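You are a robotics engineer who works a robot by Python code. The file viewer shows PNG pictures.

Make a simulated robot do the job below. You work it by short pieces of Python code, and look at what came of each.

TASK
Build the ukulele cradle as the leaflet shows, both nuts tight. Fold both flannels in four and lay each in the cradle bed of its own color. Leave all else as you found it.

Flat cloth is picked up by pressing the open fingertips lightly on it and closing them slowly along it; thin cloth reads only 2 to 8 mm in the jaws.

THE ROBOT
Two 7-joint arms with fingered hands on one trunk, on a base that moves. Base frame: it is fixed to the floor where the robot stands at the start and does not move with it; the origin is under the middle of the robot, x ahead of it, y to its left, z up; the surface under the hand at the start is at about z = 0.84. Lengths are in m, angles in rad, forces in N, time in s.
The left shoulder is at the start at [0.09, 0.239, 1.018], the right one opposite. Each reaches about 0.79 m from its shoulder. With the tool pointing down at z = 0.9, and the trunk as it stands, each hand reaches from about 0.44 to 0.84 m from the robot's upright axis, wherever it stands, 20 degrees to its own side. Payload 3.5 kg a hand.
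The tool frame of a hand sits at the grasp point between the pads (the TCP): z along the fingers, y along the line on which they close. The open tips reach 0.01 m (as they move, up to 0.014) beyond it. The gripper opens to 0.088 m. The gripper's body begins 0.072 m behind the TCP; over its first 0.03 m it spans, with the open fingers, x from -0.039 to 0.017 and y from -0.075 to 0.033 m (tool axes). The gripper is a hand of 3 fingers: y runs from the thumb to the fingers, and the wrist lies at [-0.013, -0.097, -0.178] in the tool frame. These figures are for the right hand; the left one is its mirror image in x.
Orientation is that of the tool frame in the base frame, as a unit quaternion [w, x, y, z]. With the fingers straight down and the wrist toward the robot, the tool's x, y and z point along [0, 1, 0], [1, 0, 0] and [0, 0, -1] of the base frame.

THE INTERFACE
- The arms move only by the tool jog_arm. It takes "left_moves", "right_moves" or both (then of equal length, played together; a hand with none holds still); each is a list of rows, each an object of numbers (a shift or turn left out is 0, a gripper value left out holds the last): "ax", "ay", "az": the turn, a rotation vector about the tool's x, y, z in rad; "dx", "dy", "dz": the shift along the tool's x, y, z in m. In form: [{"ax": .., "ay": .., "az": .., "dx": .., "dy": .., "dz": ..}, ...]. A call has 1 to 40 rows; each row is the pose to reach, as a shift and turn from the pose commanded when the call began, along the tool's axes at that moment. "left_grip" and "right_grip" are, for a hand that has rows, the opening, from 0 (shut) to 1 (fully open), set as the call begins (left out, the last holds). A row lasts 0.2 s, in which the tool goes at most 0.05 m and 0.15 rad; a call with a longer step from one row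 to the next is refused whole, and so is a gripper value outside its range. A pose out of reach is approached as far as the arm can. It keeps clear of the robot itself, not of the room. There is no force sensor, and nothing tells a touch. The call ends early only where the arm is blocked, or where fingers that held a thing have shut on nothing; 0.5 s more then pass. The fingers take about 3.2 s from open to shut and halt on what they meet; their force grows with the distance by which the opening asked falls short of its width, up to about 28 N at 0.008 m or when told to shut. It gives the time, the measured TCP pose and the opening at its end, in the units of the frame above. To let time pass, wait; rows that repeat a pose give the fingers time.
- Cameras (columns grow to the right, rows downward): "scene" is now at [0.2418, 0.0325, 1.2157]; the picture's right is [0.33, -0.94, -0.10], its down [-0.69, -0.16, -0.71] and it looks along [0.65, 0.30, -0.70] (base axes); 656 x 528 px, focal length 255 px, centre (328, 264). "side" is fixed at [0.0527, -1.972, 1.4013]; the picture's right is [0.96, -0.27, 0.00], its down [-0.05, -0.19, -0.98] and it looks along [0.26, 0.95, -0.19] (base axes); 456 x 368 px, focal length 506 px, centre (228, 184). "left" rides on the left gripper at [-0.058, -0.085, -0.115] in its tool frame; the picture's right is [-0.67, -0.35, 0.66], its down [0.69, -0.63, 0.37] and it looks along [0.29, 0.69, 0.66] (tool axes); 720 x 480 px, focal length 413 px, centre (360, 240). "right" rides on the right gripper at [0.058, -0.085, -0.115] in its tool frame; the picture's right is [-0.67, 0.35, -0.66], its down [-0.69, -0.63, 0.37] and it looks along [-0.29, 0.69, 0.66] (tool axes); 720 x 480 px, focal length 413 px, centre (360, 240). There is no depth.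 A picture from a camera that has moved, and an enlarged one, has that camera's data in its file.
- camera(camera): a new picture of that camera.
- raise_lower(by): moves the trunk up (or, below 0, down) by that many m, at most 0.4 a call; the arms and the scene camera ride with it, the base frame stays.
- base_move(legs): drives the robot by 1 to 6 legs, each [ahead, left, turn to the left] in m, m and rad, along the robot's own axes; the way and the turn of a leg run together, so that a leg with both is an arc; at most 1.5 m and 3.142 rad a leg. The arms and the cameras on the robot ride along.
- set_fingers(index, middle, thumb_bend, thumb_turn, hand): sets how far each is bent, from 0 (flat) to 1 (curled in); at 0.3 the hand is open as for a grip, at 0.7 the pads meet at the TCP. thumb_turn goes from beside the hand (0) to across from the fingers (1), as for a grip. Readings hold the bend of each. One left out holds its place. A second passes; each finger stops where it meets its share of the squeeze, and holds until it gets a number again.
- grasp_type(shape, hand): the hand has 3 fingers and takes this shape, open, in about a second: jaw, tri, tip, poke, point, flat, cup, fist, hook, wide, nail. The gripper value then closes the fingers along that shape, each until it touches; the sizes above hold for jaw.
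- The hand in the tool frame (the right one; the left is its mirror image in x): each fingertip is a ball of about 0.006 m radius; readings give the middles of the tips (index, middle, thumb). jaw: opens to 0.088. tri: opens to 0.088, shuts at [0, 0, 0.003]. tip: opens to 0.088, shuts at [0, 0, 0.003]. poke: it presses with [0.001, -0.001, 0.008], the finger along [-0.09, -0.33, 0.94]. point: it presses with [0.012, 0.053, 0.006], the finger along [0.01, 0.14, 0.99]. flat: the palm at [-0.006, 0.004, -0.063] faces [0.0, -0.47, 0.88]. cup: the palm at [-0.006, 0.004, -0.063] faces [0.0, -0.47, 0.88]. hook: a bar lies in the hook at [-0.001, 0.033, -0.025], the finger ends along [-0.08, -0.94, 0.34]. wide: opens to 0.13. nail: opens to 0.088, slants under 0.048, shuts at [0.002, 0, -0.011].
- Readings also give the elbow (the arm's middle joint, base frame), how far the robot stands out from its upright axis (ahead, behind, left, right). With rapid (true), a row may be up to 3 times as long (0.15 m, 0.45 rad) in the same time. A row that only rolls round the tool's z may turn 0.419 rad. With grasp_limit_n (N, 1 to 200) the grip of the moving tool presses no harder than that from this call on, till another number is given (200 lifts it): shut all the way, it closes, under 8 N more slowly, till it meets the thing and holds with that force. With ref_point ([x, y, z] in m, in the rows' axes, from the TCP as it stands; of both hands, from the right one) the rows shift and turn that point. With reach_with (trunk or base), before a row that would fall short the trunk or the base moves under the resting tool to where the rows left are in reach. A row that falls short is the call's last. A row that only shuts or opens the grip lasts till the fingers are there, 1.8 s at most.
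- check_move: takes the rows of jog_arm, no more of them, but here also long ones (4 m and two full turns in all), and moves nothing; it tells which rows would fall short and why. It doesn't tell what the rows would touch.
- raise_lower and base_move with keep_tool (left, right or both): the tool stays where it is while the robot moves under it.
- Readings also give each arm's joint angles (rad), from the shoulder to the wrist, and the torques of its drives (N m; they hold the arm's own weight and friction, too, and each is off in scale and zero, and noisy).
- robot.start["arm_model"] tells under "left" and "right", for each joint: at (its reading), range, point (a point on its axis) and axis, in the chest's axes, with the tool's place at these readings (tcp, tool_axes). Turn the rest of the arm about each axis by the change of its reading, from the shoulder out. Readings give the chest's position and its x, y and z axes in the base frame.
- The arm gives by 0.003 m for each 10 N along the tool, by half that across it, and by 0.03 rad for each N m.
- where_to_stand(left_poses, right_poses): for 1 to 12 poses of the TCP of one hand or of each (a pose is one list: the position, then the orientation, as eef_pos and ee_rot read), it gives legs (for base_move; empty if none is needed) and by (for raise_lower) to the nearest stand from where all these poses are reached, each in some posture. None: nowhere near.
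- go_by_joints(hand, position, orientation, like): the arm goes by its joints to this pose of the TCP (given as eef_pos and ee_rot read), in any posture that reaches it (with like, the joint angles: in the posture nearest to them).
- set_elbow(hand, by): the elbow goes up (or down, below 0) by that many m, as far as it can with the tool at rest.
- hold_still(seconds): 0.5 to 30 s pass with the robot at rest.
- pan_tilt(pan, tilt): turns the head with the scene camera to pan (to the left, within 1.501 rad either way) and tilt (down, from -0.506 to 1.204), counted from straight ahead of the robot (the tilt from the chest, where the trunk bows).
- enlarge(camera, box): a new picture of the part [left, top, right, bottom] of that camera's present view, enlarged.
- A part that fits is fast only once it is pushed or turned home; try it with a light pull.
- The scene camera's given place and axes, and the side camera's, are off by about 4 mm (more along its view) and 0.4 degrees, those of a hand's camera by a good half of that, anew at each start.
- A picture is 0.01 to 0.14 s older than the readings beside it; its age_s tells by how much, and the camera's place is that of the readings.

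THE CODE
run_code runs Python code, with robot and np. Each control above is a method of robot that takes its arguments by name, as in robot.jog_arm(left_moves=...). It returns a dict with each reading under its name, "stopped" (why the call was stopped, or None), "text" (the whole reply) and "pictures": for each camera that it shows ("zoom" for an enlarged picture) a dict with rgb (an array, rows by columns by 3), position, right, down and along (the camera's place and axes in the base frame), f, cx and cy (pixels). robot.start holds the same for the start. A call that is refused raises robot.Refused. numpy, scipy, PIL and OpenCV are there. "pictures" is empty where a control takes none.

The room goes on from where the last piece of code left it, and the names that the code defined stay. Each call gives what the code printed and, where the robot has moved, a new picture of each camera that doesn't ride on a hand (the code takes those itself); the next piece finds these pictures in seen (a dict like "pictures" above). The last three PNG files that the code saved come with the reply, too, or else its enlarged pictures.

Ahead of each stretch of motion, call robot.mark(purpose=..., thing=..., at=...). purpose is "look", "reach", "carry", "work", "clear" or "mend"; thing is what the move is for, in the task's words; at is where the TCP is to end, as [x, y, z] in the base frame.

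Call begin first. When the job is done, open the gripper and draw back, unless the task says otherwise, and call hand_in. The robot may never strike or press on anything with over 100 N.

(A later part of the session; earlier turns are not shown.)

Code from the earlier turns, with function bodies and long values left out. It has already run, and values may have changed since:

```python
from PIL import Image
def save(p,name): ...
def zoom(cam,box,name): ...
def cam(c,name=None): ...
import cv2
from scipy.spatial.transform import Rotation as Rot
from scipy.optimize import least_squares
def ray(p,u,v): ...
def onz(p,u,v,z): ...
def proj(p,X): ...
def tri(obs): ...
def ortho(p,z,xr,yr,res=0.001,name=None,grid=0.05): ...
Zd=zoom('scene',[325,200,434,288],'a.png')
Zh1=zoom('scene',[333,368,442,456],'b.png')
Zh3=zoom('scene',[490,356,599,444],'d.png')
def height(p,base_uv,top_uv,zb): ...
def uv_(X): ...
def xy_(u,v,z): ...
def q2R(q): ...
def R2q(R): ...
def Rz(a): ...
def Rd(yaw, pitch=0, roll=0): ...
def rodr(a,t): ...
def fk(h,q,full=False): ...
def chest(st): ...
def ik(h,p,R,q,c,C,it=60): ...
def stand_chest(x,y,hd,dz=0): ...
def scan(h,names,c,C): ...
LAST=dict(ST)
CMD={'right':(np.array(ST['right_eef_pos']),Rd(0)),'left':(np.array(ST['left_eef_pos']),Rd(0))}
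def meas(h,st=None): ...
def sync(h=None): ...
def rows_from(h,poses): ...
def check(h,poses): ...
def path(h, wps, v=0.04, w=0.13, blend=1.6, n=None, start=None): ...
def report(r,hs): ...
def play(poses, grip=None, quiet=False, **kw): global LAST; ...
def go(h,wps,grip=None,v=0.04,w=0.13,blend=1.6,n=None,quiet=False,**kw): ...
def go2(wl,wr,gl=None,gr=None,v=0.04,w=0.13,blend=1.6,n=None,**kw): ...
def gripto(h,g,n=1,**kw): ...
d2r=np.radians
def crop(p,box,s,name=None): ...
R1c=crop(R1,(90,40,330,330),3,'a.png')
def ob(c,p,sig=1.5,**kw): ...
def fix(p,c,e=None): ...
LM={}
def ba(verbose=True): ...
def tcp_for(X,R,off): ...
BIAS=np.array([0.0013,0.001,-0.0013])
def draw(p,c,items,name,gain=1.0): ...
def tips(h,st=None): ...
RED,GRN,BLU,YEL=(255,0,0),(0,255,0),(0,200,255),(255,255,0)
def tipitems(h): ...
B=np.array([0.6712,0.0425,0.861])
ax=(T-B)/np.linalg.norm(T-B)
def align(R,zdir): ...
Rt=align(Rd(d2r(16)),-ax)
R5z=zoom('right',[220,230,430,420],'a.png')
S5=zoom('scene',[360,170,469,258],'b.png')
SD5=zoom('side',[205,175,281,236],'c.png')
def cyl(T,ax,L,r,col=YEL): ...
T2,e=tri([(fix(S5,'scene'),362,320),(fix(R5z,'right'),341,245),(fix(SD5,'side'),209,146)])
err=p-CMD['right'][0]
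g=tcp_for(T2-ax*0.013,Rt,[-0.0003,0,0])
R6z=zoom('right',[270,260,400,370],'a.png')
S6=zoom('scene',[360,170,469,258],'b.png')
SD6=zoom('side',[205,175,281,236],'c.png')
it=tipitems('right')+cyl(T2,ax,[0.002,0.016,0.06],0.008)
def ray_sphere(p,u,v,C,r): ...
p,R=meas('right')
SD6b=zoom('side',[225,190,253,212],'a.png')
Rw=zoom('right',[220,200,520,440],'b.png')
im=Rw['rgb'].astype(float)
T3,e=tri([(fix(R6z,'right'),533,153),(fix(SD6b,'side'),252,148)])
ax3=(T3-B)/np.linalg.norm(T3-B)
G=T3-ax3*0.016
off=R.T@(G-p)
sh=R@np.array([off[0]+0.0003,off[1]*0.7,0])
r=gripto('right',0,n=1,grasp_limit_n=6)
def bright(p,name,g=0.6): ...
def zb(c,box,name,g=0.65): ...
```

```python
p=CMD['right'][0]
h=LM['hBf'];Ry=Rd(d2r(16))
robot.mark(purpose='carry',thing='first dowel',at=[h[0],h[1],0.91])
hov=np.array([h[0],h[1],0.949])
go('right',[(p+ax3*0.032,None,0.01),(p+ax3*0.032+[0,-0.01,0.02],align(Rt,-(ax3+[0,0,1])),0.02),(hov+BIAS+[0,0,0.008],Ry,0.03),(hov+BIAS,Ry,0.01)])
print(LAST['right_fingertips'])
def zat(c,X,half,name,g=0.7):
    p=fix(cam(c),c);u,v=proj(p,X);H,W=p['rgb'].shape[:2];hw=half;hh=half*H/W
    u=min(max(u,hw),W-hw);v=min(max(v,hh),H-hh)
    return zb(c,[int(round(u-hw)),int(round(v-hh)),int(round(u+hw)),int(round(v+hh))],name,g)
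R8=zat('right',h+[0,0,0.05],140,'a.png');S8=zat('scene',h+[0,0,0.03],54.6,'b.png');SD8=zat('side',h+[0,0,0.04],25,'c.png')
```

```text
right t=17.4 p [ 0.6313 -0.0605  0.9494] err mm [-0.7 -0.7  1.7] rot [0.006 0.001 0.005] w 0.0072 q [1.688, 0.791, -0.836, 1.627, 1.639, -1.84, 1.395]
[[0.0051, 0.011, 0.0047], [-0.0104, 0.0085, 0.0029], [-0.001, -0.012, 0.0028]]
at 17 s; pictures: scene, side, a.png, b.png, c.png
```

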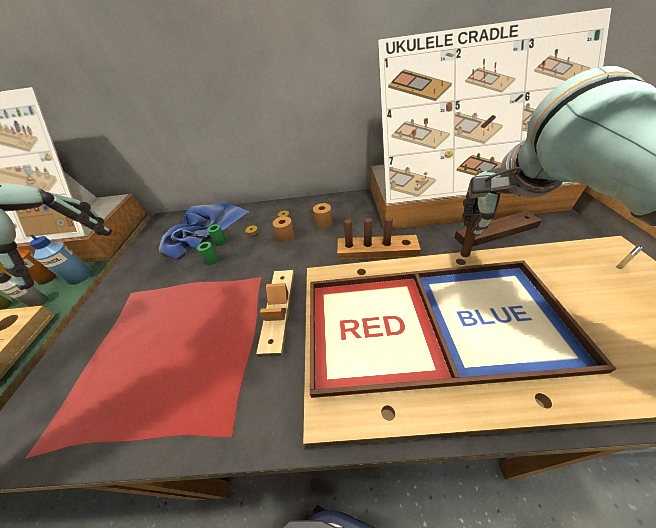

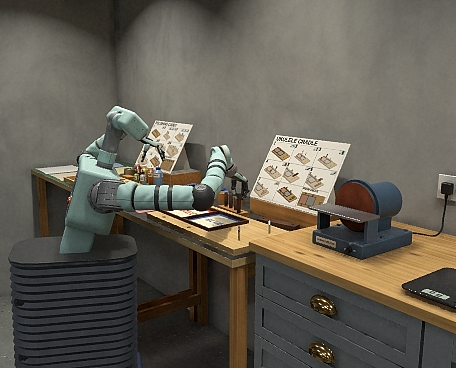

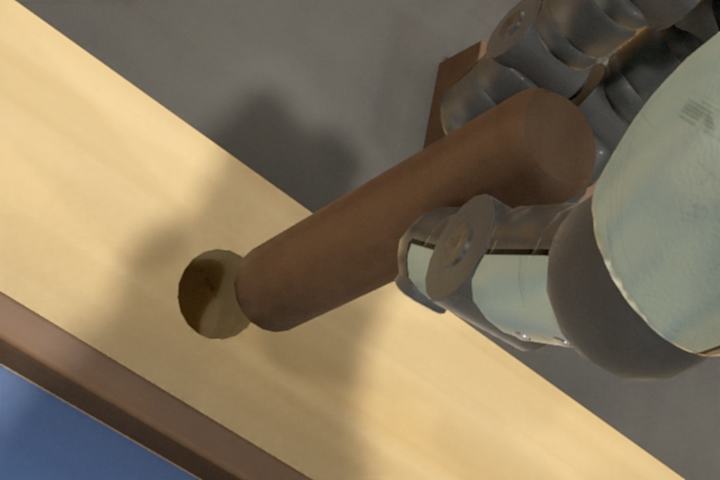

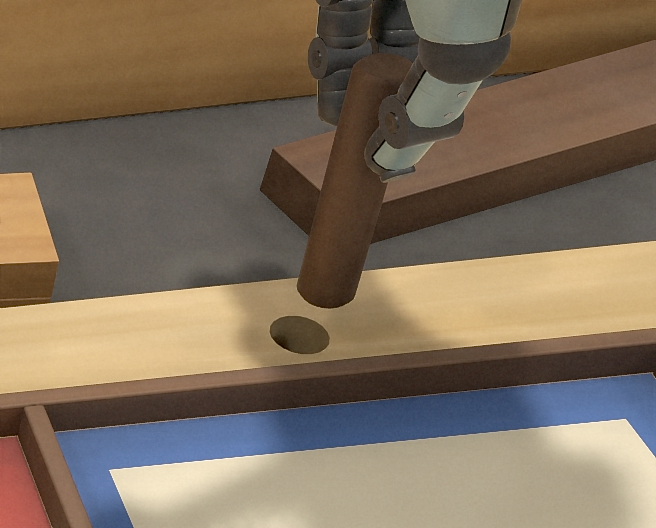

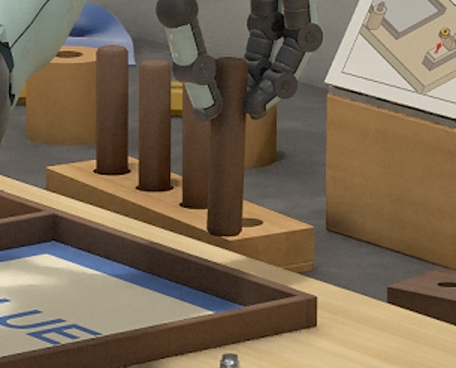

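```python
from scipy.ndimage import map_coordinates, gaussian_filter
def basis(n):
    n=np.array(n,float);n/=np.linalg.norm(n);a=np.cross(n,[0,1.,0.013]);a/=np.linalg.norm(a);return n,a,np.cross(n,a)
def circ_pts(C,r,n=(0,0,1),N=48):
    n,a,b=basis(n);t=np.linspace(0,2*np.pi,N,endpoint=False);P=np.array(C)+r*(np.cos(t)[:,None]*a+np.sin(t)[:,None]*b);Tn=-np.sin(t)[:,None]*a+np.cos(t)[:,None]*b
    return P,Tn
def side_pts(o,B,n,r,s0,s1,N=20):
    n=np.array(n)/np.linalg.norm(n);d=o-B;d=d-n*(d@n);D=np.linalg.norm(d);e1=d/D;e2=np.cross(n,e1);c=r/D;s=np.sqrt(1-c*c)
    S=np.linspace(s0,s1,N)[:,None];P=np.r_[B+S*n+r*(c*e1+s*e2),B+S*n+r*(c*e1-s*e2)];return P,np.tile(n,(2*N,1))
def arc_pts(o,C,n,r,near=True,N=16,span=75):
    n=np.array(n)/np.linalg.norm(n);d=o-C;d=d-n*(d@n);e1=d/np.linalg.norm(d)*(1 if near else -1);e2=np.cross(n,e1);t=np.radians(np.linspace(-span,span,N))[:,None]
    return C+r*(np.cos(t)*e1+np.sin(t)*e2),-np.sin(t)*e1+np.cos(t)*e2
def cat(*a): return np.concatenate([x[0] for x in a]),np.concatenate([x[1] for x in a])
def efit(views,model,x0,prior,ws=(0.003,0.0015,0.0008,0.0006),names=None,verbose=True):
    # views: [(pic,cam)], model(x,campos,i)->(P,T)
    Q=[fix(p,c) for p,c in views];IM=[gaussian_filter((p['rgb']/255.)**0.6,(0.9,0.9,0)) for p,c in views];x=np.array(x0,float);x0=x.copy();prior=np.array(prior,float)
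    for w in ws:
        M=[]
        for i,(q,im) in enumerate(zip(Q,IM)):
            P,T=model(x,q['position'],i);uv=proj(q,P);t=proj(q,P+1e-4*T)-uv;t/=np.linalg.norm(t,axis=1)[:,None]+1e-12;nn=np.c_[-t[:,1],t[:,0]]
            sc=q['f']/((P-q['position'])@q['along']).mean();wp=max(w*sc,2.5);s=np.arange(-wp,wp+.01,0.25)
            prof=0
            for k in (-2,0,2):
                pt=uv[:,None]+s[None,:,None]*nn[:,None]+k*t[:,None]-0.5
                prof=prof+np.stack([map_coordinates(im[...,c],[pt[...,1],pt[...,0]],order=1,mode='nearest') for c in range(3)],-1)/3
            gq=np.linalg.norm(np.gradient(prof,axis=1),axis=-1)*4;j=(gq*(1-0.3*(s/wp)**2)).argmax(1);gm=gq[np.arange(len(j)),j]
            ok=(gm>0.008)&(j>0)&(j<len(s)-1)&(uv[:,0]>2)&(uv[:,1]>2)&(uv[:,0]<im.shape[1]-2)&(uv[:,1]<im.shape[0]-2)
            M.append((uv+s[j][:,None]*nn,nn,ok,sc,np.minimum(1,gm/0.025)))
        def res(x):
            r=[]
            for i,(q,(e,nn,ok,sc,wt)) in enumerate(zip(Q,M)):
                P,_=model(x,q['position'],i);r.append((((proj(q,P)-e)*nn).sum(1)/sc/max(w/5,0.00015)*wt)[ok]*(0.6 if views[i][1]=='side' else 1))
            return np.concatenate(r+[(x-x0)/prior])
        x=least_squares(res,x,x_scale=prior,loss='cauchy').x
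    out=[]
    for i,(q,(e,nn,ok,sc,wt)) in enumerate(zip(Q,M)):
        P,_=model(x,q['position'],i);d=((proj(q,P)-e)*nn).sum(1)/sc;good=ok&(abs(d)<0.0004);out.append('%s %d/%d'%(views[i][1],good.sum(),len(ok)))
        if names and names[i]:
            im=np.ascontiguousarray((255*(views[i][0]['rgb']/255.)**0.65).astype(np.uint8))
            for (u,v),gd in zip(proj(q,P),good): cv2.circle(im,(int((u-.5)*16),int((v-.5)*16)),22,GRN if gd else RED,-1,cv2.LINE_AA,4)
            Image.fromarray(im).save(names[i])
    if verbose: print('fit',out)
    return x
def fit_hole(views,C,r,zs=0.0003,names=None,rs=0.001,**k):
    x=efit(views,lambda x,o,i:circ_pts(x[:3],x[3]),[*C,r],[.004,.004,zs,rs],names=names,**k);return x[:3],x[3]
def fit_cyl(views,B,n,r,L,names=None,zs=0.004,rs=0.0005,**k):
    # B: centre of lowest full circle
    n=np.array(n)/n[2]
    def m(x,o,i):
        nn=[x[3],x[4],1];return cat(side_pts(o,x[:3],nn,x[5],0.002,L),arc_pts(o,x[:3],nn,x[5]))
    x=efit(views,m,[*B,n[0],n[1],r],[.004,.004,zs,.1,.1,rs],names=names,**k);n=np.array([x[3],x[4],1]);return x[:3],n/np.linalg.norm(n),x[5]
Tt,e=tri([(fix(R8,'right'),560,135),(fix(S8,'scene'),383,68),(fix(SD8,'side'),231,60)]);print(Tt,e)
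Bb,e=tri([(fix(R8,'right'),275,288),(fix(S8,'scene'),326,287),(fix(SD8,'side'),224,229)]);print(Bb,e,np.linalg.norm(Tt-Bb))
VW=[(R8,'right'),(S8,'scene'),(SD8,'side')]
Bf,nf,rf=fit_cyl(VW,Bb,Tt-Bb,0.008,0.05,names=['a.png','b.png','c.png']);print(Bf,nf,rf)
print(fit_hole(VW[:2],LM['hBf'],0.0085,zs=0.003),fit_hole(VW[:1],LM['hBf'],0.0085),fit_hole(VW[1:2],LM['hBf'],0.0085))
```

```text
[ 0.6346 -0.0583  0.9628] [0.0005 0.0003 0.0002]
[ 0.6304 -0.0632  0.886 ] [0.0004 0.0006 0.0003] 0.07711269936548054
fit ['right 51/56', 'scene 50/56', 'side 42/56']
[ 0.6305 -0.0632  0.8851] [0.0417 0.0555 0.9976] 0.00793901357922853
fit ['right 38/48', 'scene 48/48']
fit ['right 38/48']
fit ['scene 48/48']
(array([ 0.6311, -0.0609,  0.8654]), np.float64(0.008521305325928933)) (array([ 0.6308, -0.0607,  0.8659]), np.float64(0.008505889229810286)) (array([ 0.6305, -0.0609,  0.8659]), np.float64(0.008488987798242352))
at 17 s; pictures: a.png, b.png, c.png
```

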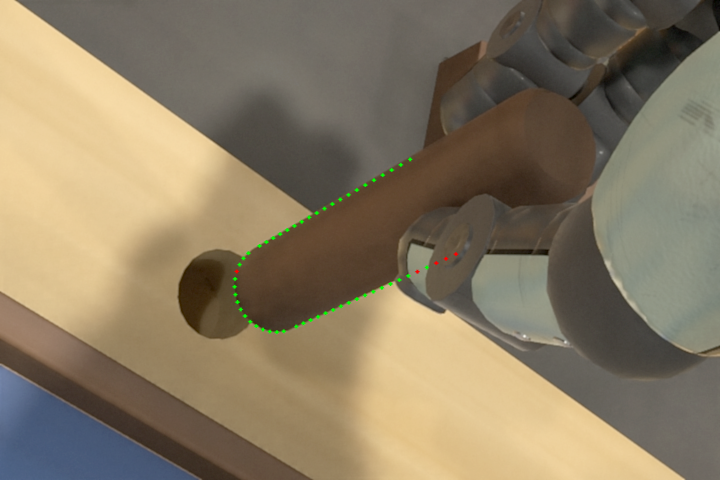

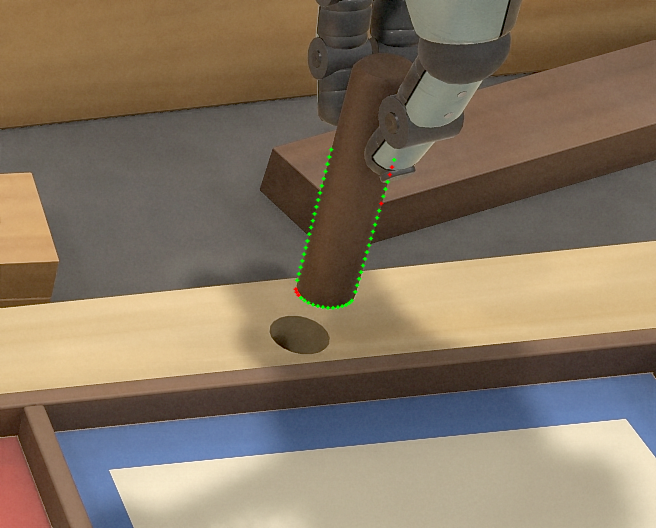

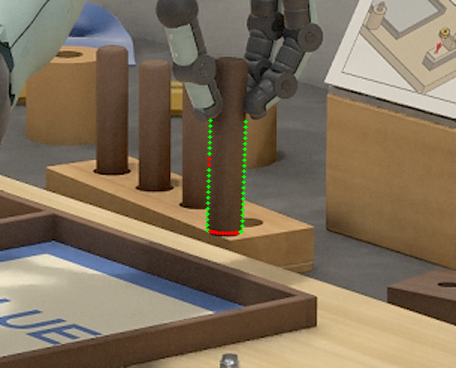

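```python
def place_pose(h,Bnow,nnow,Btarget,ntarget=(0,0,1)):
    # command pose that takes held point Bnow / axis nnow to the target
    p,R=meas(h);pc,Rc=CMD[h];a=np.array(nnow)/np.linalg.norm(nnow);b=np.array(ntarget,float);c=np.cross(a,b);s=np.linalg.norm(c)
    D=np.eye(3) if s<1e-9 else Rot.from_rotvec(c/s*np.arctan2(s,a@b)).as_matrix()
    pn=np.array(Btarget)+D@(p-Bnow)
    return pc+(pn-p),D@Rc
def held(h,X,n=None):
    p,R=meas(h);return (R.T@(X-p),None if n is None else R.T@n)
def now(h,H):
    p,R=meas(h);return p+R@H[0],(None if H[1] is None else R@H[1])
HD=held('right',Bf,nf);print(HD)
hb=np.array([0.6307,-0.0608,0.8659])
pp,RR=place_pose('right',Bf,nf,hb+[0,0,0.006])
go('right',[(pp,RR,0.008)])
R9=zat('right',hb+[0,0,0.03],100,'a.png');S9=zat('scene',hb+[0,0,0.03],54.6,'b.png');SD9=zat('side',hb+[0,0,0.04],25,'c.png')
VW=[(R9,'right'),(S9,'scene'),(SD9,'side')]
b,n=now('right',HD);print(b,n)
Bf,nf,rf=fit_cyl(VW,b,n,0.008,0.05,names=['a.png','b.png',None],ws=(0.0015,0.0008,0.0006),zs=0.001);print(Bf,nf,rf,Bf-hb)
```

```text
(array([-0.0028, -0.0016,  0.0643]), array([ 0.0472,  0.0564, -0.9973]))
right t=18.6 p [ 0.6279 -0.0611  0.9359] err mm [-1.5 -0.2  1.4] rot [ 0.002  0.001 -0.001] w 0.0072 q [1.614, 0.817, -0.815, 1.71, 1.546, -1.763, 1.412]
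[ 0.6298 -0.0605  0.8716] [0.0008 0.0038 1.    ]
fit ['right 48/56', 'scene 51/56', 'side 43/56']
[ 0.63   -0.0604  0.8715] [-0.0083  0.0017  1.    ] 0.007997219692063236 [-0.0007  0.0004  0.0056]
at 19 s; pictures: scene, side, c.png, a.png, b.png
```

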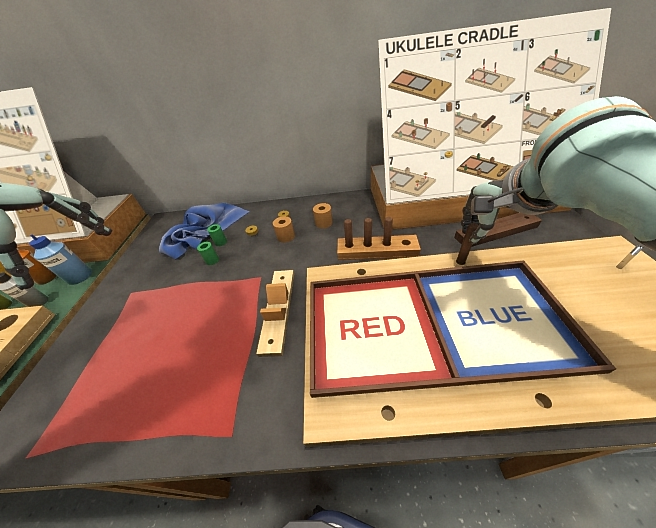

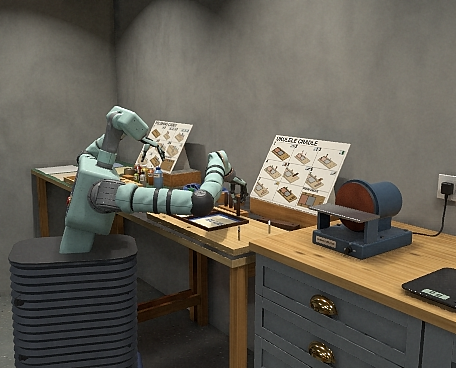

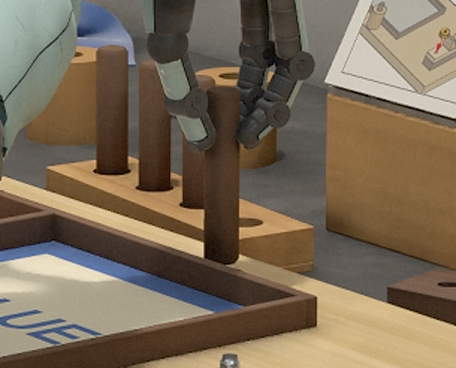

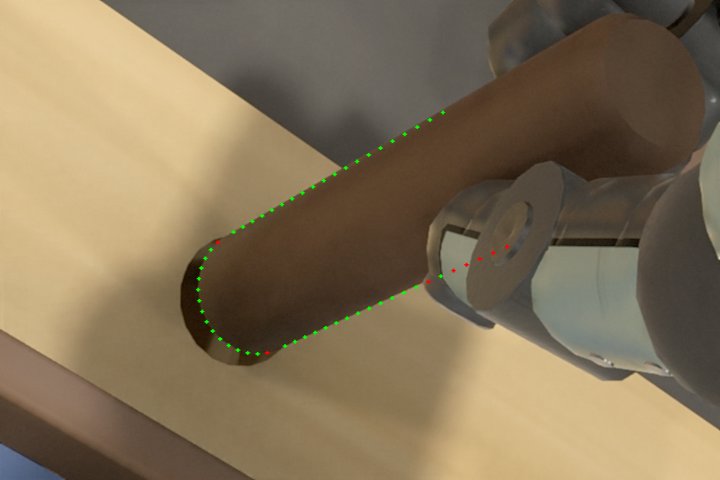

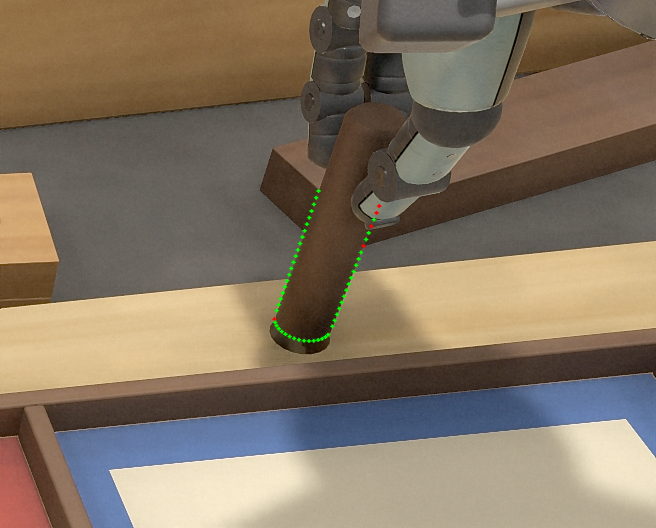

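```python
HD=held('right',Bf,nf)
robot.mark(purpose='work',thing='first dowel',at=[hb[0],hb[1],0.911])
p,RR=CMD['right'];c=np.r_[(hb-Bf)[:2],0]
tq0=LAST['right_joint torques']
go('right',[(p+c+[0,0,-0.004],None,0.004),(p+c+[0,0,-0.026],None,0.005)])
print(tq0,LAST['right_joint torques'],LAST['right_fingertips'])
R10=zat('right',hb+[0,0,0.03],120,'a.png');S10=zat('scene',hb+[0,0,0.03],54.6,'b.png');SD10=zat('side',hb+[0,0,0.04],25,'c.png')
b,n=now('right',HD);print(b,n)
it=cyl(b+n*0.078,n,[0],0.006)+cyl(b+n*0.078,n,[0.002,0.057],0.008)
draw(R10,'right',it,'a.png',1.6)
```

```text
right t=20.4 p [ 0.6288 -0.0612  0.9121] err mm [-1.3  0.1  3.6] rot [ 0.005 -0.001 -0.001] w 0.0072 q [1.562, 0.808, -0.826, 1.721, 1.484, -1.717, 1.398]
[11.96, 3.94, 5.33, 0.71, -0.32, 0.06, -0.03] [9.6, 2.69, 3.26, 0.41, 0.24, -0.01, -0.06] [[0.0046, 0.0109, 0.0041], [-0.0104, 0.0085, 0.0029], [0.0002, -0.0125, 0.0029]]
[ 0.6311 -0.0603  0.8478] [-0.0107 -0.0015  0.9999]
at 20 s; pictures: scene, side, b.png, c.png, a.png
```

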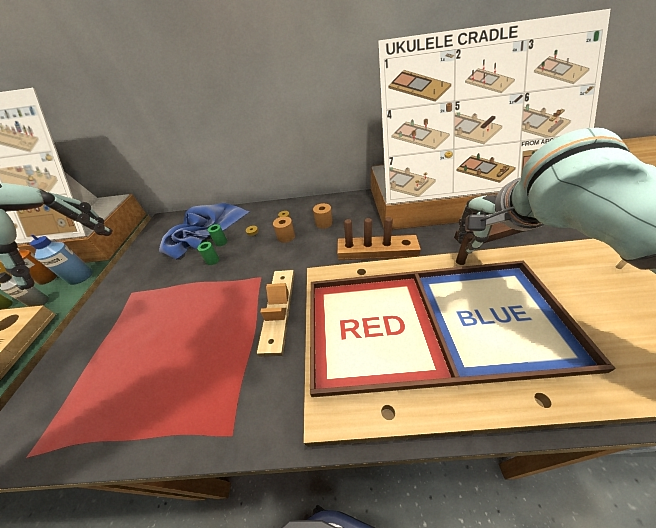

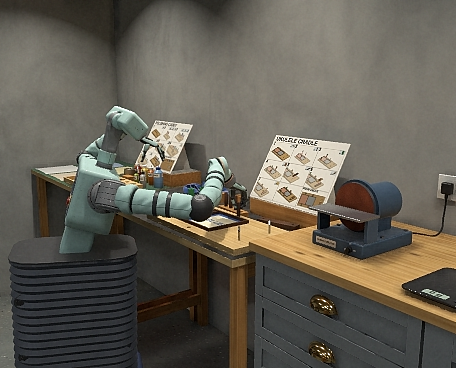

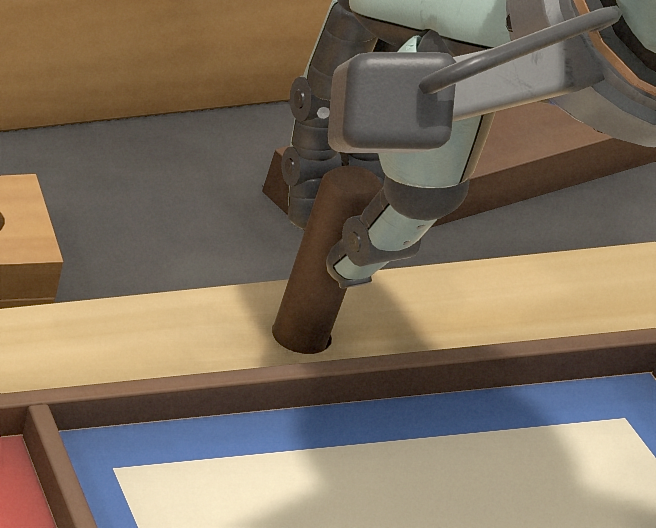

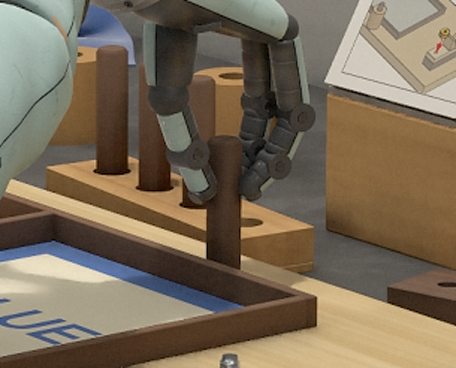

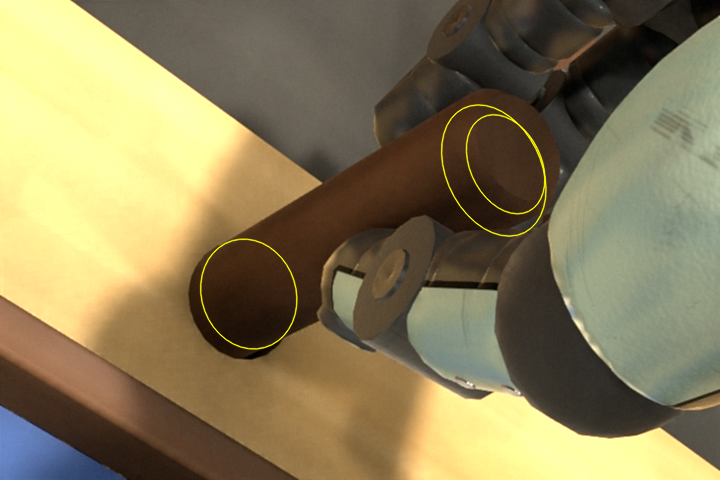

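```python
C,r_=fit_hole([(Zh1,'scene')],LM['hRn'],0.0085);print(C,r_);LM['hRn']=C
it=[('circ',C-[0,0,d],0.0085,col) for d,col in ((0,YEL),(0.018,RED),(0.022,GRN),(0.026,BLU))]
q=crop(Zh1,(260,200,400,340),4);draw(q,'scene',it,'a.png',1.8)
C,r_=fit_hole([(Zh3,'scene')],LM['hBn'],0.0085);print(C,r_);LM['hBn']=C
it=[('circ',C-[0,0,d],0.0085,col) for d,col in ((0,YEL),(0.018,RED),(0.022,GRN),(0.026,BLU))]
q=crop(Zh3,(240,200,380,340),4);draw(q,'scene',it,'b.png',1.8)
C,r_=fit_hole([(Zd,'scene')],LM['hRf'],0.0085);print(C,r_);LM['hRf']=C
it=[('circ',hb-[0,0,d],0.0085,col) for d,col in ((0,YEL),(0.018,RED),(0.022,GRN),(0.026,BLU))]
q=crop(R1c,(200,700,340,840),4);draw(q,'right',it,'c.png',1.5)
```

```text
fit ['scene 48/48']
[0.3388 0.0243 0.8659] 0.008536219000164366
fit ['scene 48/48']
[ 0.4068 -0.1483  0.8659] 0.008529431292493842
fit ['scene 48/48']
[0.5623 0.1121 0.8659] 0.008520036010870306
at 20 s; pictures: a.png, b.png, c.png
```

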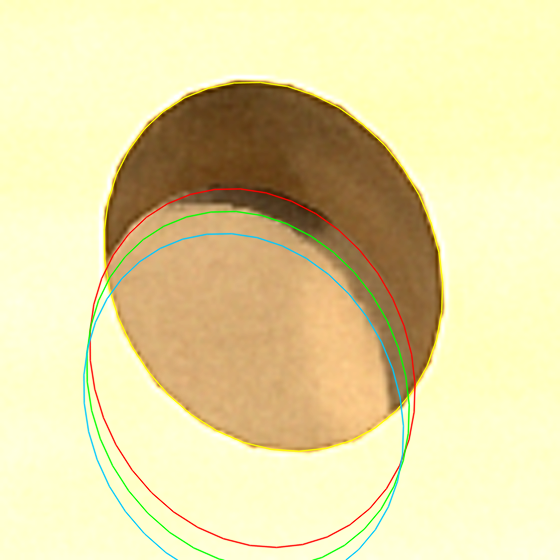

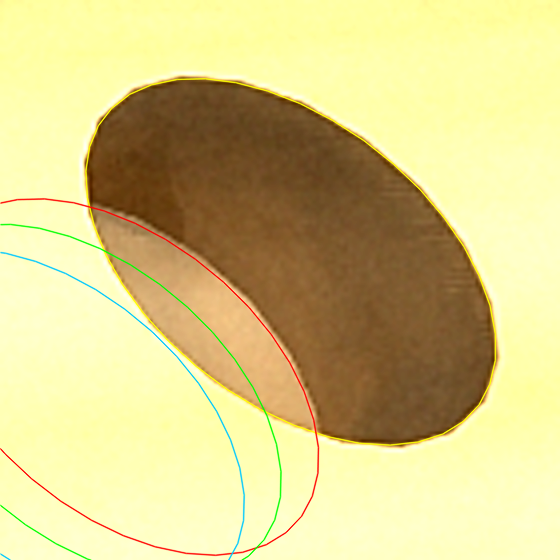

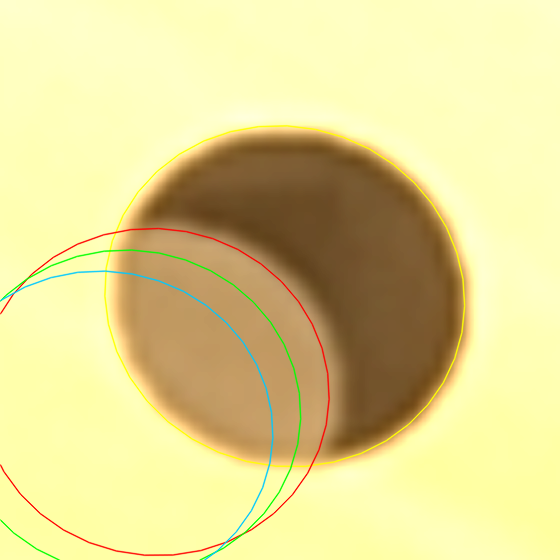

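```python
def Jac(h,st):
    c,C=chest(st);pp,RR,P,A=fk(h,st[h+'_joint angles'],True);return np.r_[C@np.cross(A,pp-P).T,C@A.T]
def topz_side(name=None,X=None):
    return zat('side',X,18,name or 'c.png')
top0=hb+[0,0,0.058]
A0=topz_side('a.png',top0)
p,RR=CMD['right']
gripto('right',0,n=1,grasp_limit_n=16,quiet=True)
go('right',[(p+[0,0,-0.006],None,0.002)])
print(LAST['right_joint torques'],LAST['right_fingertips'])
A1=topz_side('b.png',top0)
Image.fromarray(np.hstack([np.array(Image.open('a.png')),np.array(Image.open('b.png'))])).save('a.png')
R11=zat('right',hb+[0,0,0.03],120,'b.png')
print(A0['f'],proj(fix(A0,'side'),top0),proj(fix(A0,'side'),top0+[0,0,0.01]))
```

```text
right t=22.1 p [ 0.6285 -0.0624  0.9095] err mm [-1.6 -1.1  7. ] rot [ 0.004 -0.003 -0.002] w 0.0058 q [1.555, 0.808, -0.826, 1.724, 1.475, -1.71, 1.396]
[6.83, 1.96, 1.3, 0.92, 0.72, -0.04, -0.12] [[0.0043, 0.0119, 0.0037], [-0.0097, 0.0048, 0.0014], [0.0013, -0.0102, 0.0015]]
6403.5 [222.5608 180.1518] [222.7909 149.7288]
at 22 s; pictures: scene, side, a.png, b.png
```

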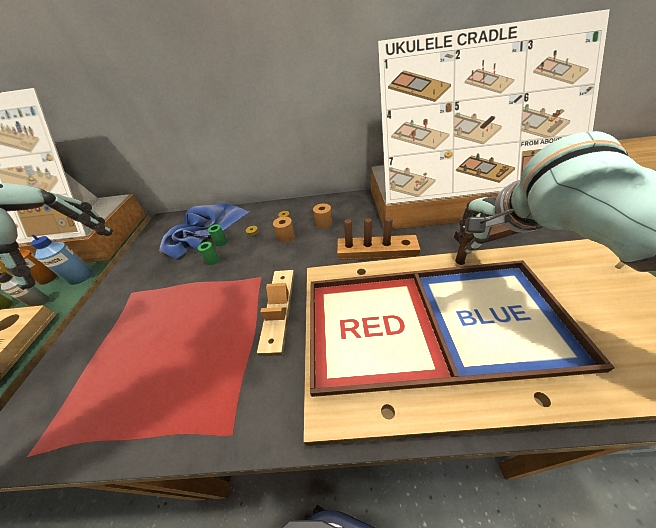

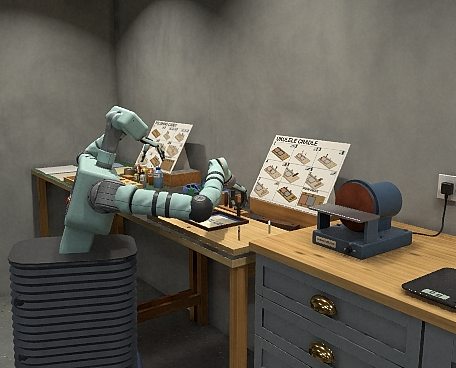

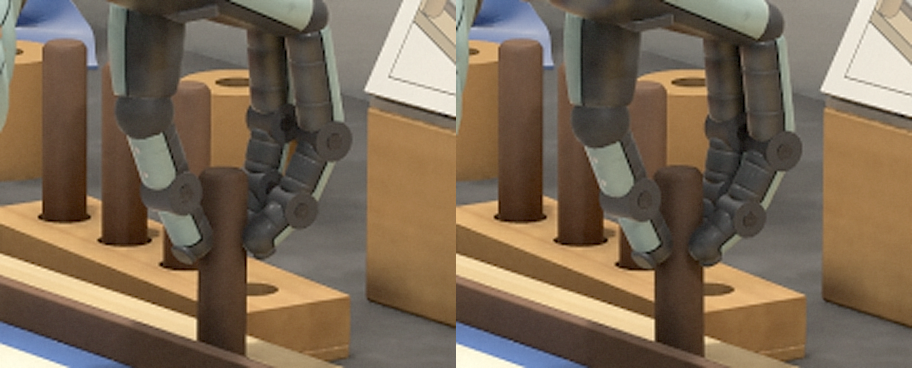

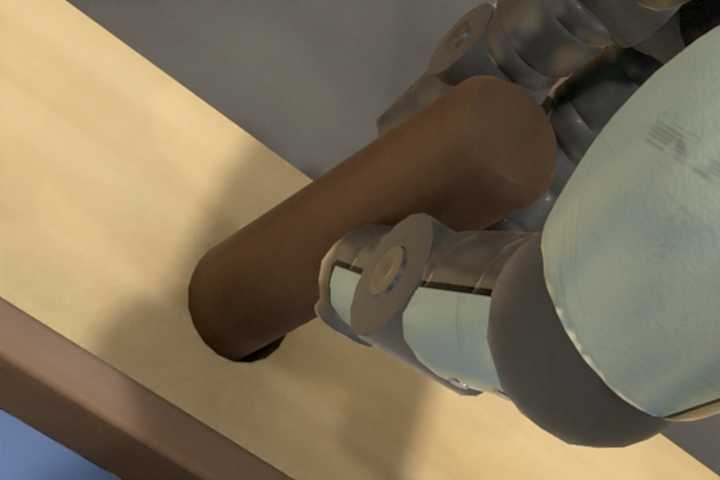

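```python
p,RR=CMD['right']
go('right',[(p+[0,0,0.0125],None,0.003)],grip=0,grasp_limit_n=4)
print(LAST['right_joint torques'],LAST['right_fingertips'])
A2=topz_side('b.png',top0)
Image.fromarray(np.hstack([A1['rgb'],A2['rgb']])).save('a.png')
R11=zat('right',hb+[0,0,0.03],120,'b.png')
```

```text
right t=23.6 p [ 0.6294 -0.0619  0.917 ] err mm [-0.7 -0.6  2. ] rot [ 0.002  0.001 -0.001] w 0.0077 q [1.574, 0.812, -0.824, 1.719, 1.501, -1.728, 1.4]
[12.06, 3.9, 5.06, 0.91, -0.27, 0.06, 0.0] [[0.0053, 0.0112, 0.0041], [-0.0091, 0.0055, 0.002], [-0.0015, -0.0126, 0.0024]]
at 24 s; pictures: scene, side, a.png, b.png
```

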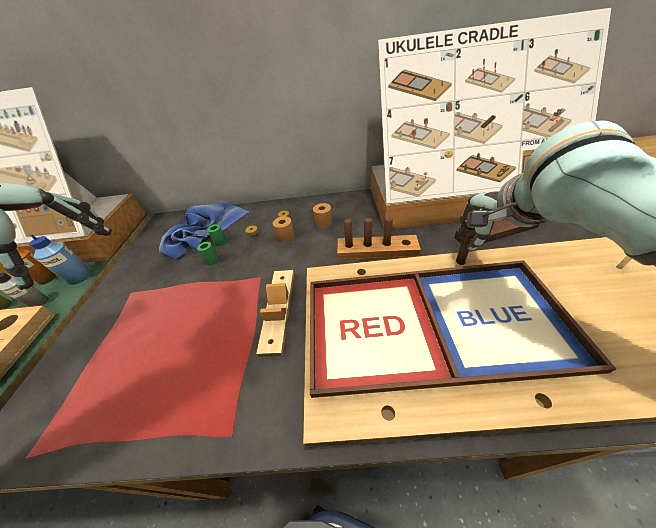

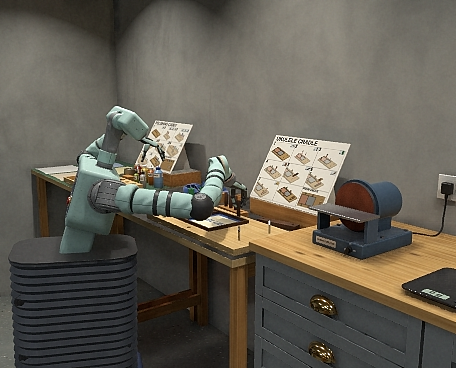

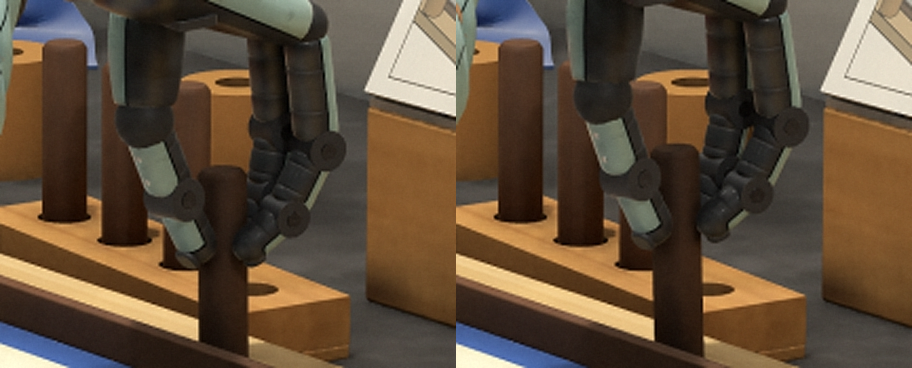

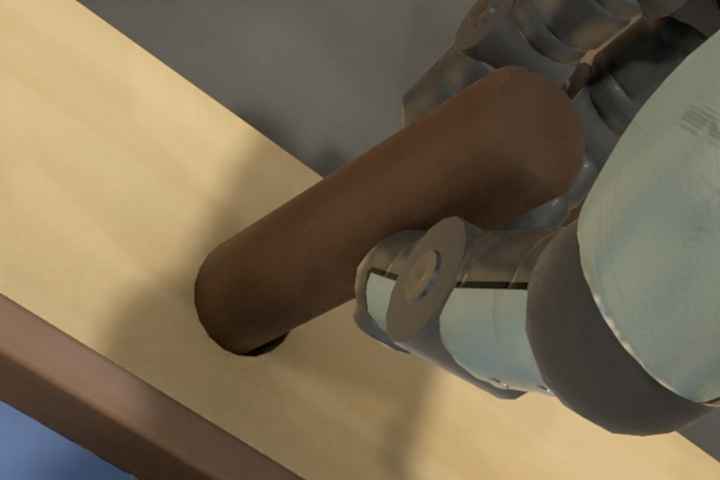

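```python
p,RR=CMD['right']
go('right',[(p+[0,0,-0.009],None,0.004)],grip=0,grasp_limit_n=8)
go('right',[(p+[0,0,-0.023],None,0.004)],grip=0,grasp_limit_n=26)
print(LAST['right_joint torques'],LAST['right_fingertips'])
A3=topz_side('b.png',top0)
pm=meas('right')[0]
go('right',[(np.r_[p[:2],pm[2]-0.0015+0.005],None,0.004)],grip=0,grasp_limit_n=4)
print(LAST['right_joint torques'],LAST['right_fingertips'])
A4=topz_side('b.png',top0)
Image.fromarray(np.hstack([A3['rgb'],A4['rgb']])).save('a.png')
R11=zat('right',hb+[0,0,0.03],120,'b.png')
```

```text
right t=24.9 p [ 0.6287 -0.0623  0.9092] err mm [-1.4 -1.   3.2] rot [ 0.003  0.    -0.002] w 0.0067 q [1.557, 0.81, -0.827, 1.726, 1.48, -1.714, 1.398]
right t=26.6 p [ 0.6333 -0.0661  0.8951] err mm [ 3.2 -4.8  3.1] rot [ 0.007 -0.002 -0.007] w 0.0031 q [1.529, 0.81, -0.829, 1.728, 1.44, -1.686, 1.388]
[10.05, -1.72, 2.99, 4.27, 2.96, 1.35, 0.13] [[0.0054, 0.0038, 0.0023], [-0.0085, 0.005, 0.0026], [-0.0015, 0.0001, -0.0018]]
right t=27.8 p [ 0.6312 -0.0661  0.8994] err mm [ 1.1 -4.8  0.8] rot [ 0.002  0.001 -0.004] w 0.0002 q [1.538, 0.813, -0.831, 1.731, 1.457, -1.7, 1.393]
[13.25, -1.2, 5.0, 3.25, 1.69, 1.2, 0.34] [[0.0054, 0.007, 0.0034], [-0.0103, 0.0051, 0.0026], [-0.0036, -0.0021, -0.0001]]
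at 28 s; pictures: scene, side, a.png, b.png
```

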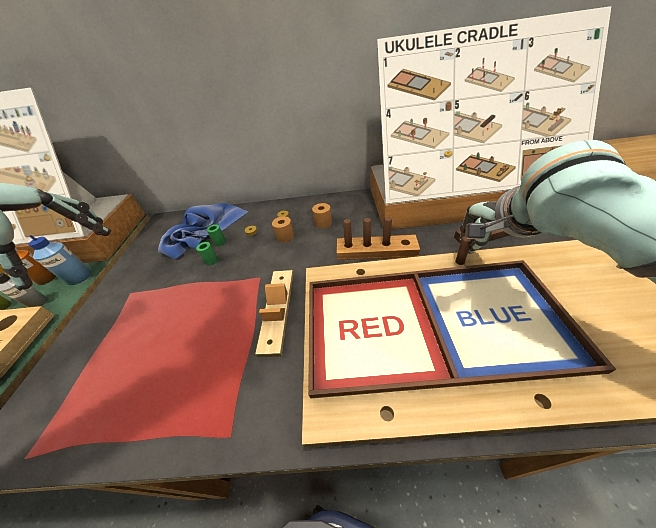

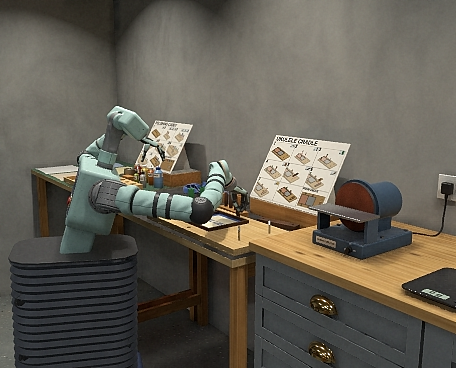

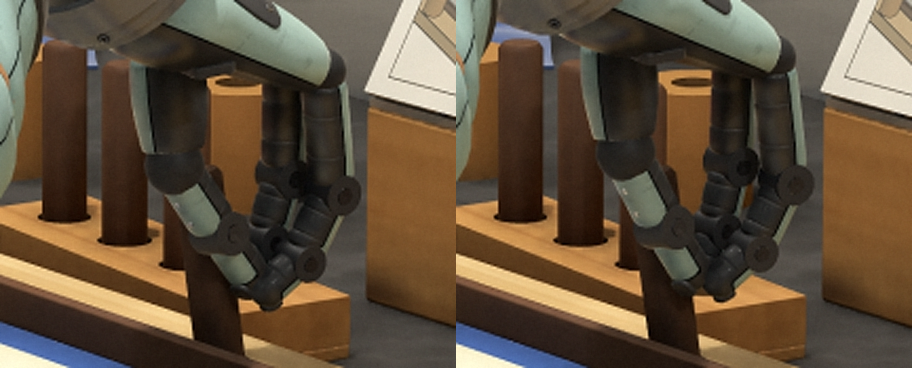

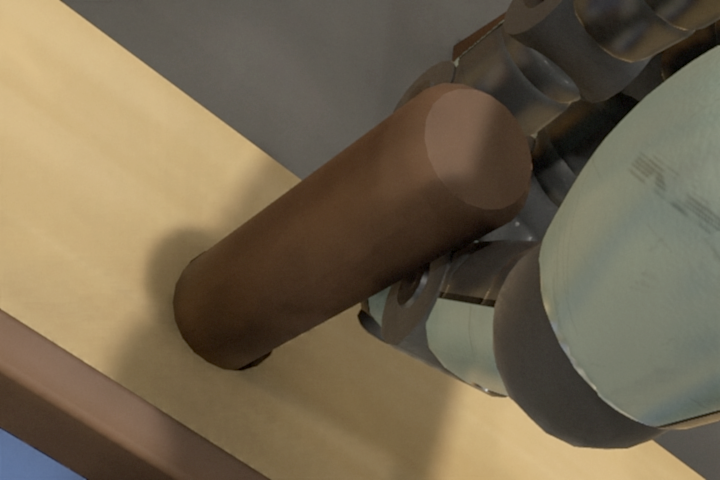

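```python
p,RR=CMD['right']
robot.mark(purpose='mend',thing='first dowel',at=list(p+[0.003,-0.008,0]))
go('right',[(p+[0.003,-0.008,0],None,0.005)],grip=0.42,grasp_limit_n=6,n=5)
print(LAST['right_joint torques'],LAST['right_fingertips'])
A5=topz_side('a.png',top0)
R12=zat('right',hb+[0,0,0.03],140,'b.png');S12=zat('scene',hb+[0,0,0.03],54.6,'c.png')
```

```text
right t=29.9 p [ 0.6323 -0.0702  0.9003] err mm [-0.8 -0.9  1.7] rot [ 0.003  0.    -0.001] w 0.0372 q [1.531, 0.824, -0.822, 1.726, 1.463, -1.686, 1.37]
[12.01, 3.08, 4.96, 0.91, -0.17, -0.03, -0.01] [[0.0044, 0.0234, 0.0036], [-0.0088, 0.0239, 0.0024], [0.0002, -0.0258, 0.0022]]
at 30 s; pictures: scene, side, a.png, b.png, c.png
```

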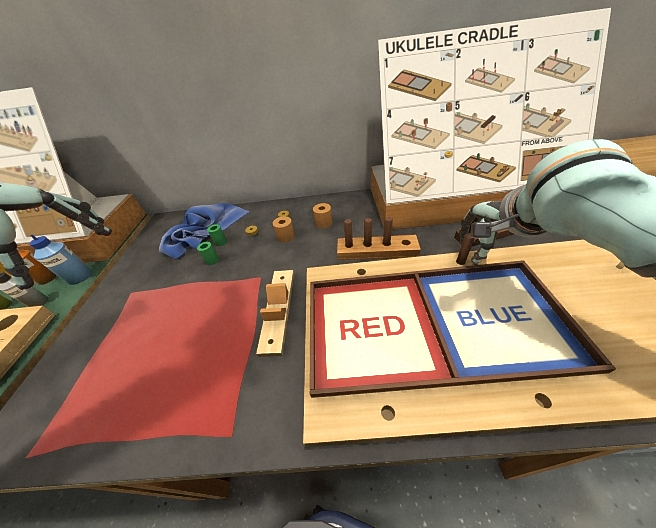

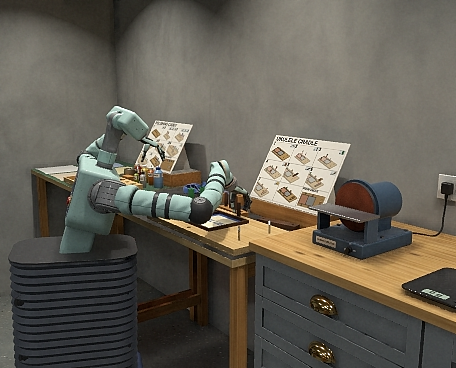

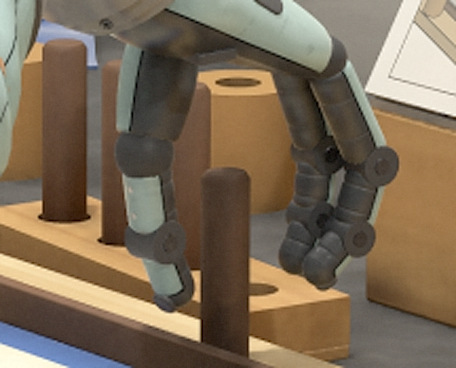

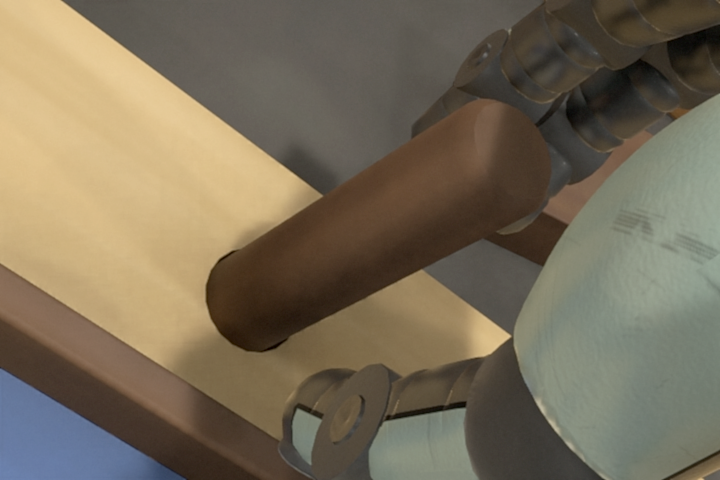

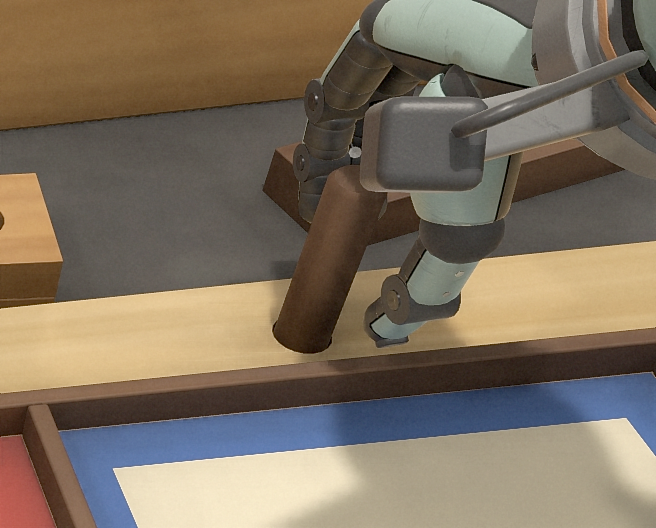

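```python
VW=[(R12,'right'),(S12,'scene'),(A5,'side')]
def fit_post(views,C,r,L,names=None,s0=0.004,**k):
    def m(x,o,i): return side_pts(o,np.array([x[0],x[1],C[2]]),[x[2],x[3],1],r,s0,L,24)
    x=efit(views,m,[C[0],C[1],0,0],[.002,.002,.05,.05],names=names,**k);return np.array([x[0],x[1],C[2]]),np.array([x[2],x[3],1])
b,n=fit_post(VW,hb,0.008,0.055,ws=(0.002,0.001,0.0006));print(b,n)
top=b+n*0.061;print(top)
p,RR=CMD['right'];Ry=Rd(d2r(16))
robot.mark(purpose='work',thing='first dowel',at=list(top+[0,0,0.008]))
BI=np.array([0.001,0.0008,-0.0016])
pk=tcp_for(top,Ry,[0.001,-0.001,0.008])+BI
go('right',[(p+[0,0,0.03],None,0.02),(pk+[0,0,0.012],Ry,0.02)])
LAST=robot.grasp_type(shape='poke',hand='right');print(LAST['right_fingertips'])
go('right',[(pk+[0,0,0.002],None,0.01),(pk+[0,0,-0.013],None,0.004)])
print(LAST['right_joint torques'],LAST['right_fingertips'])
A6=topz_side('a.png',top0);R13=zat('right',hb+[0,0,0.04],140,'b.png')
```

```text
fit ['right 48/48', 'scene 46/48', 'side 44/48']
[ 0.6317 -0.061   0.8659] [-0.0029  0.0008  1.    ]
[ 0.6315 -0.0609  0.9269]
right t=31.3 p [ 0.6326 -0.0613  0.9466] err mm [-1.2 -0.5  1.3] rot [-0.004  0.001 -0.003] w 0.0374 q [1.691, 0.791, -0.85, 1.621, 1.634, -1.833, 1.395]
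[[0.0015, 0.0028, 0.0026], [-0.0078, -0.003, -0.0369], [0.0111, 0.0005, -0.0314]]
right t=34.8 p [ 0.6331 -0.0599  0.9351] err mm [-0.7  0.9 14.8] rot [ 0.004 -0.008  0.   ] w 0.0 q [1.642, 0.773, -0.833, 1.625, 1.58, -1.812, 1.379]
[-0.15, 0.13, -4.65, 0.05, 2.6, -0.89, -0.51] [[0.0022, -0.0029, 0.0015], [-0.0084, -0.0029, -0.0389], [0.0049, -0.0027, -0.0333]]
at 35 s; pictures: scene, side, a.png, b.png
```

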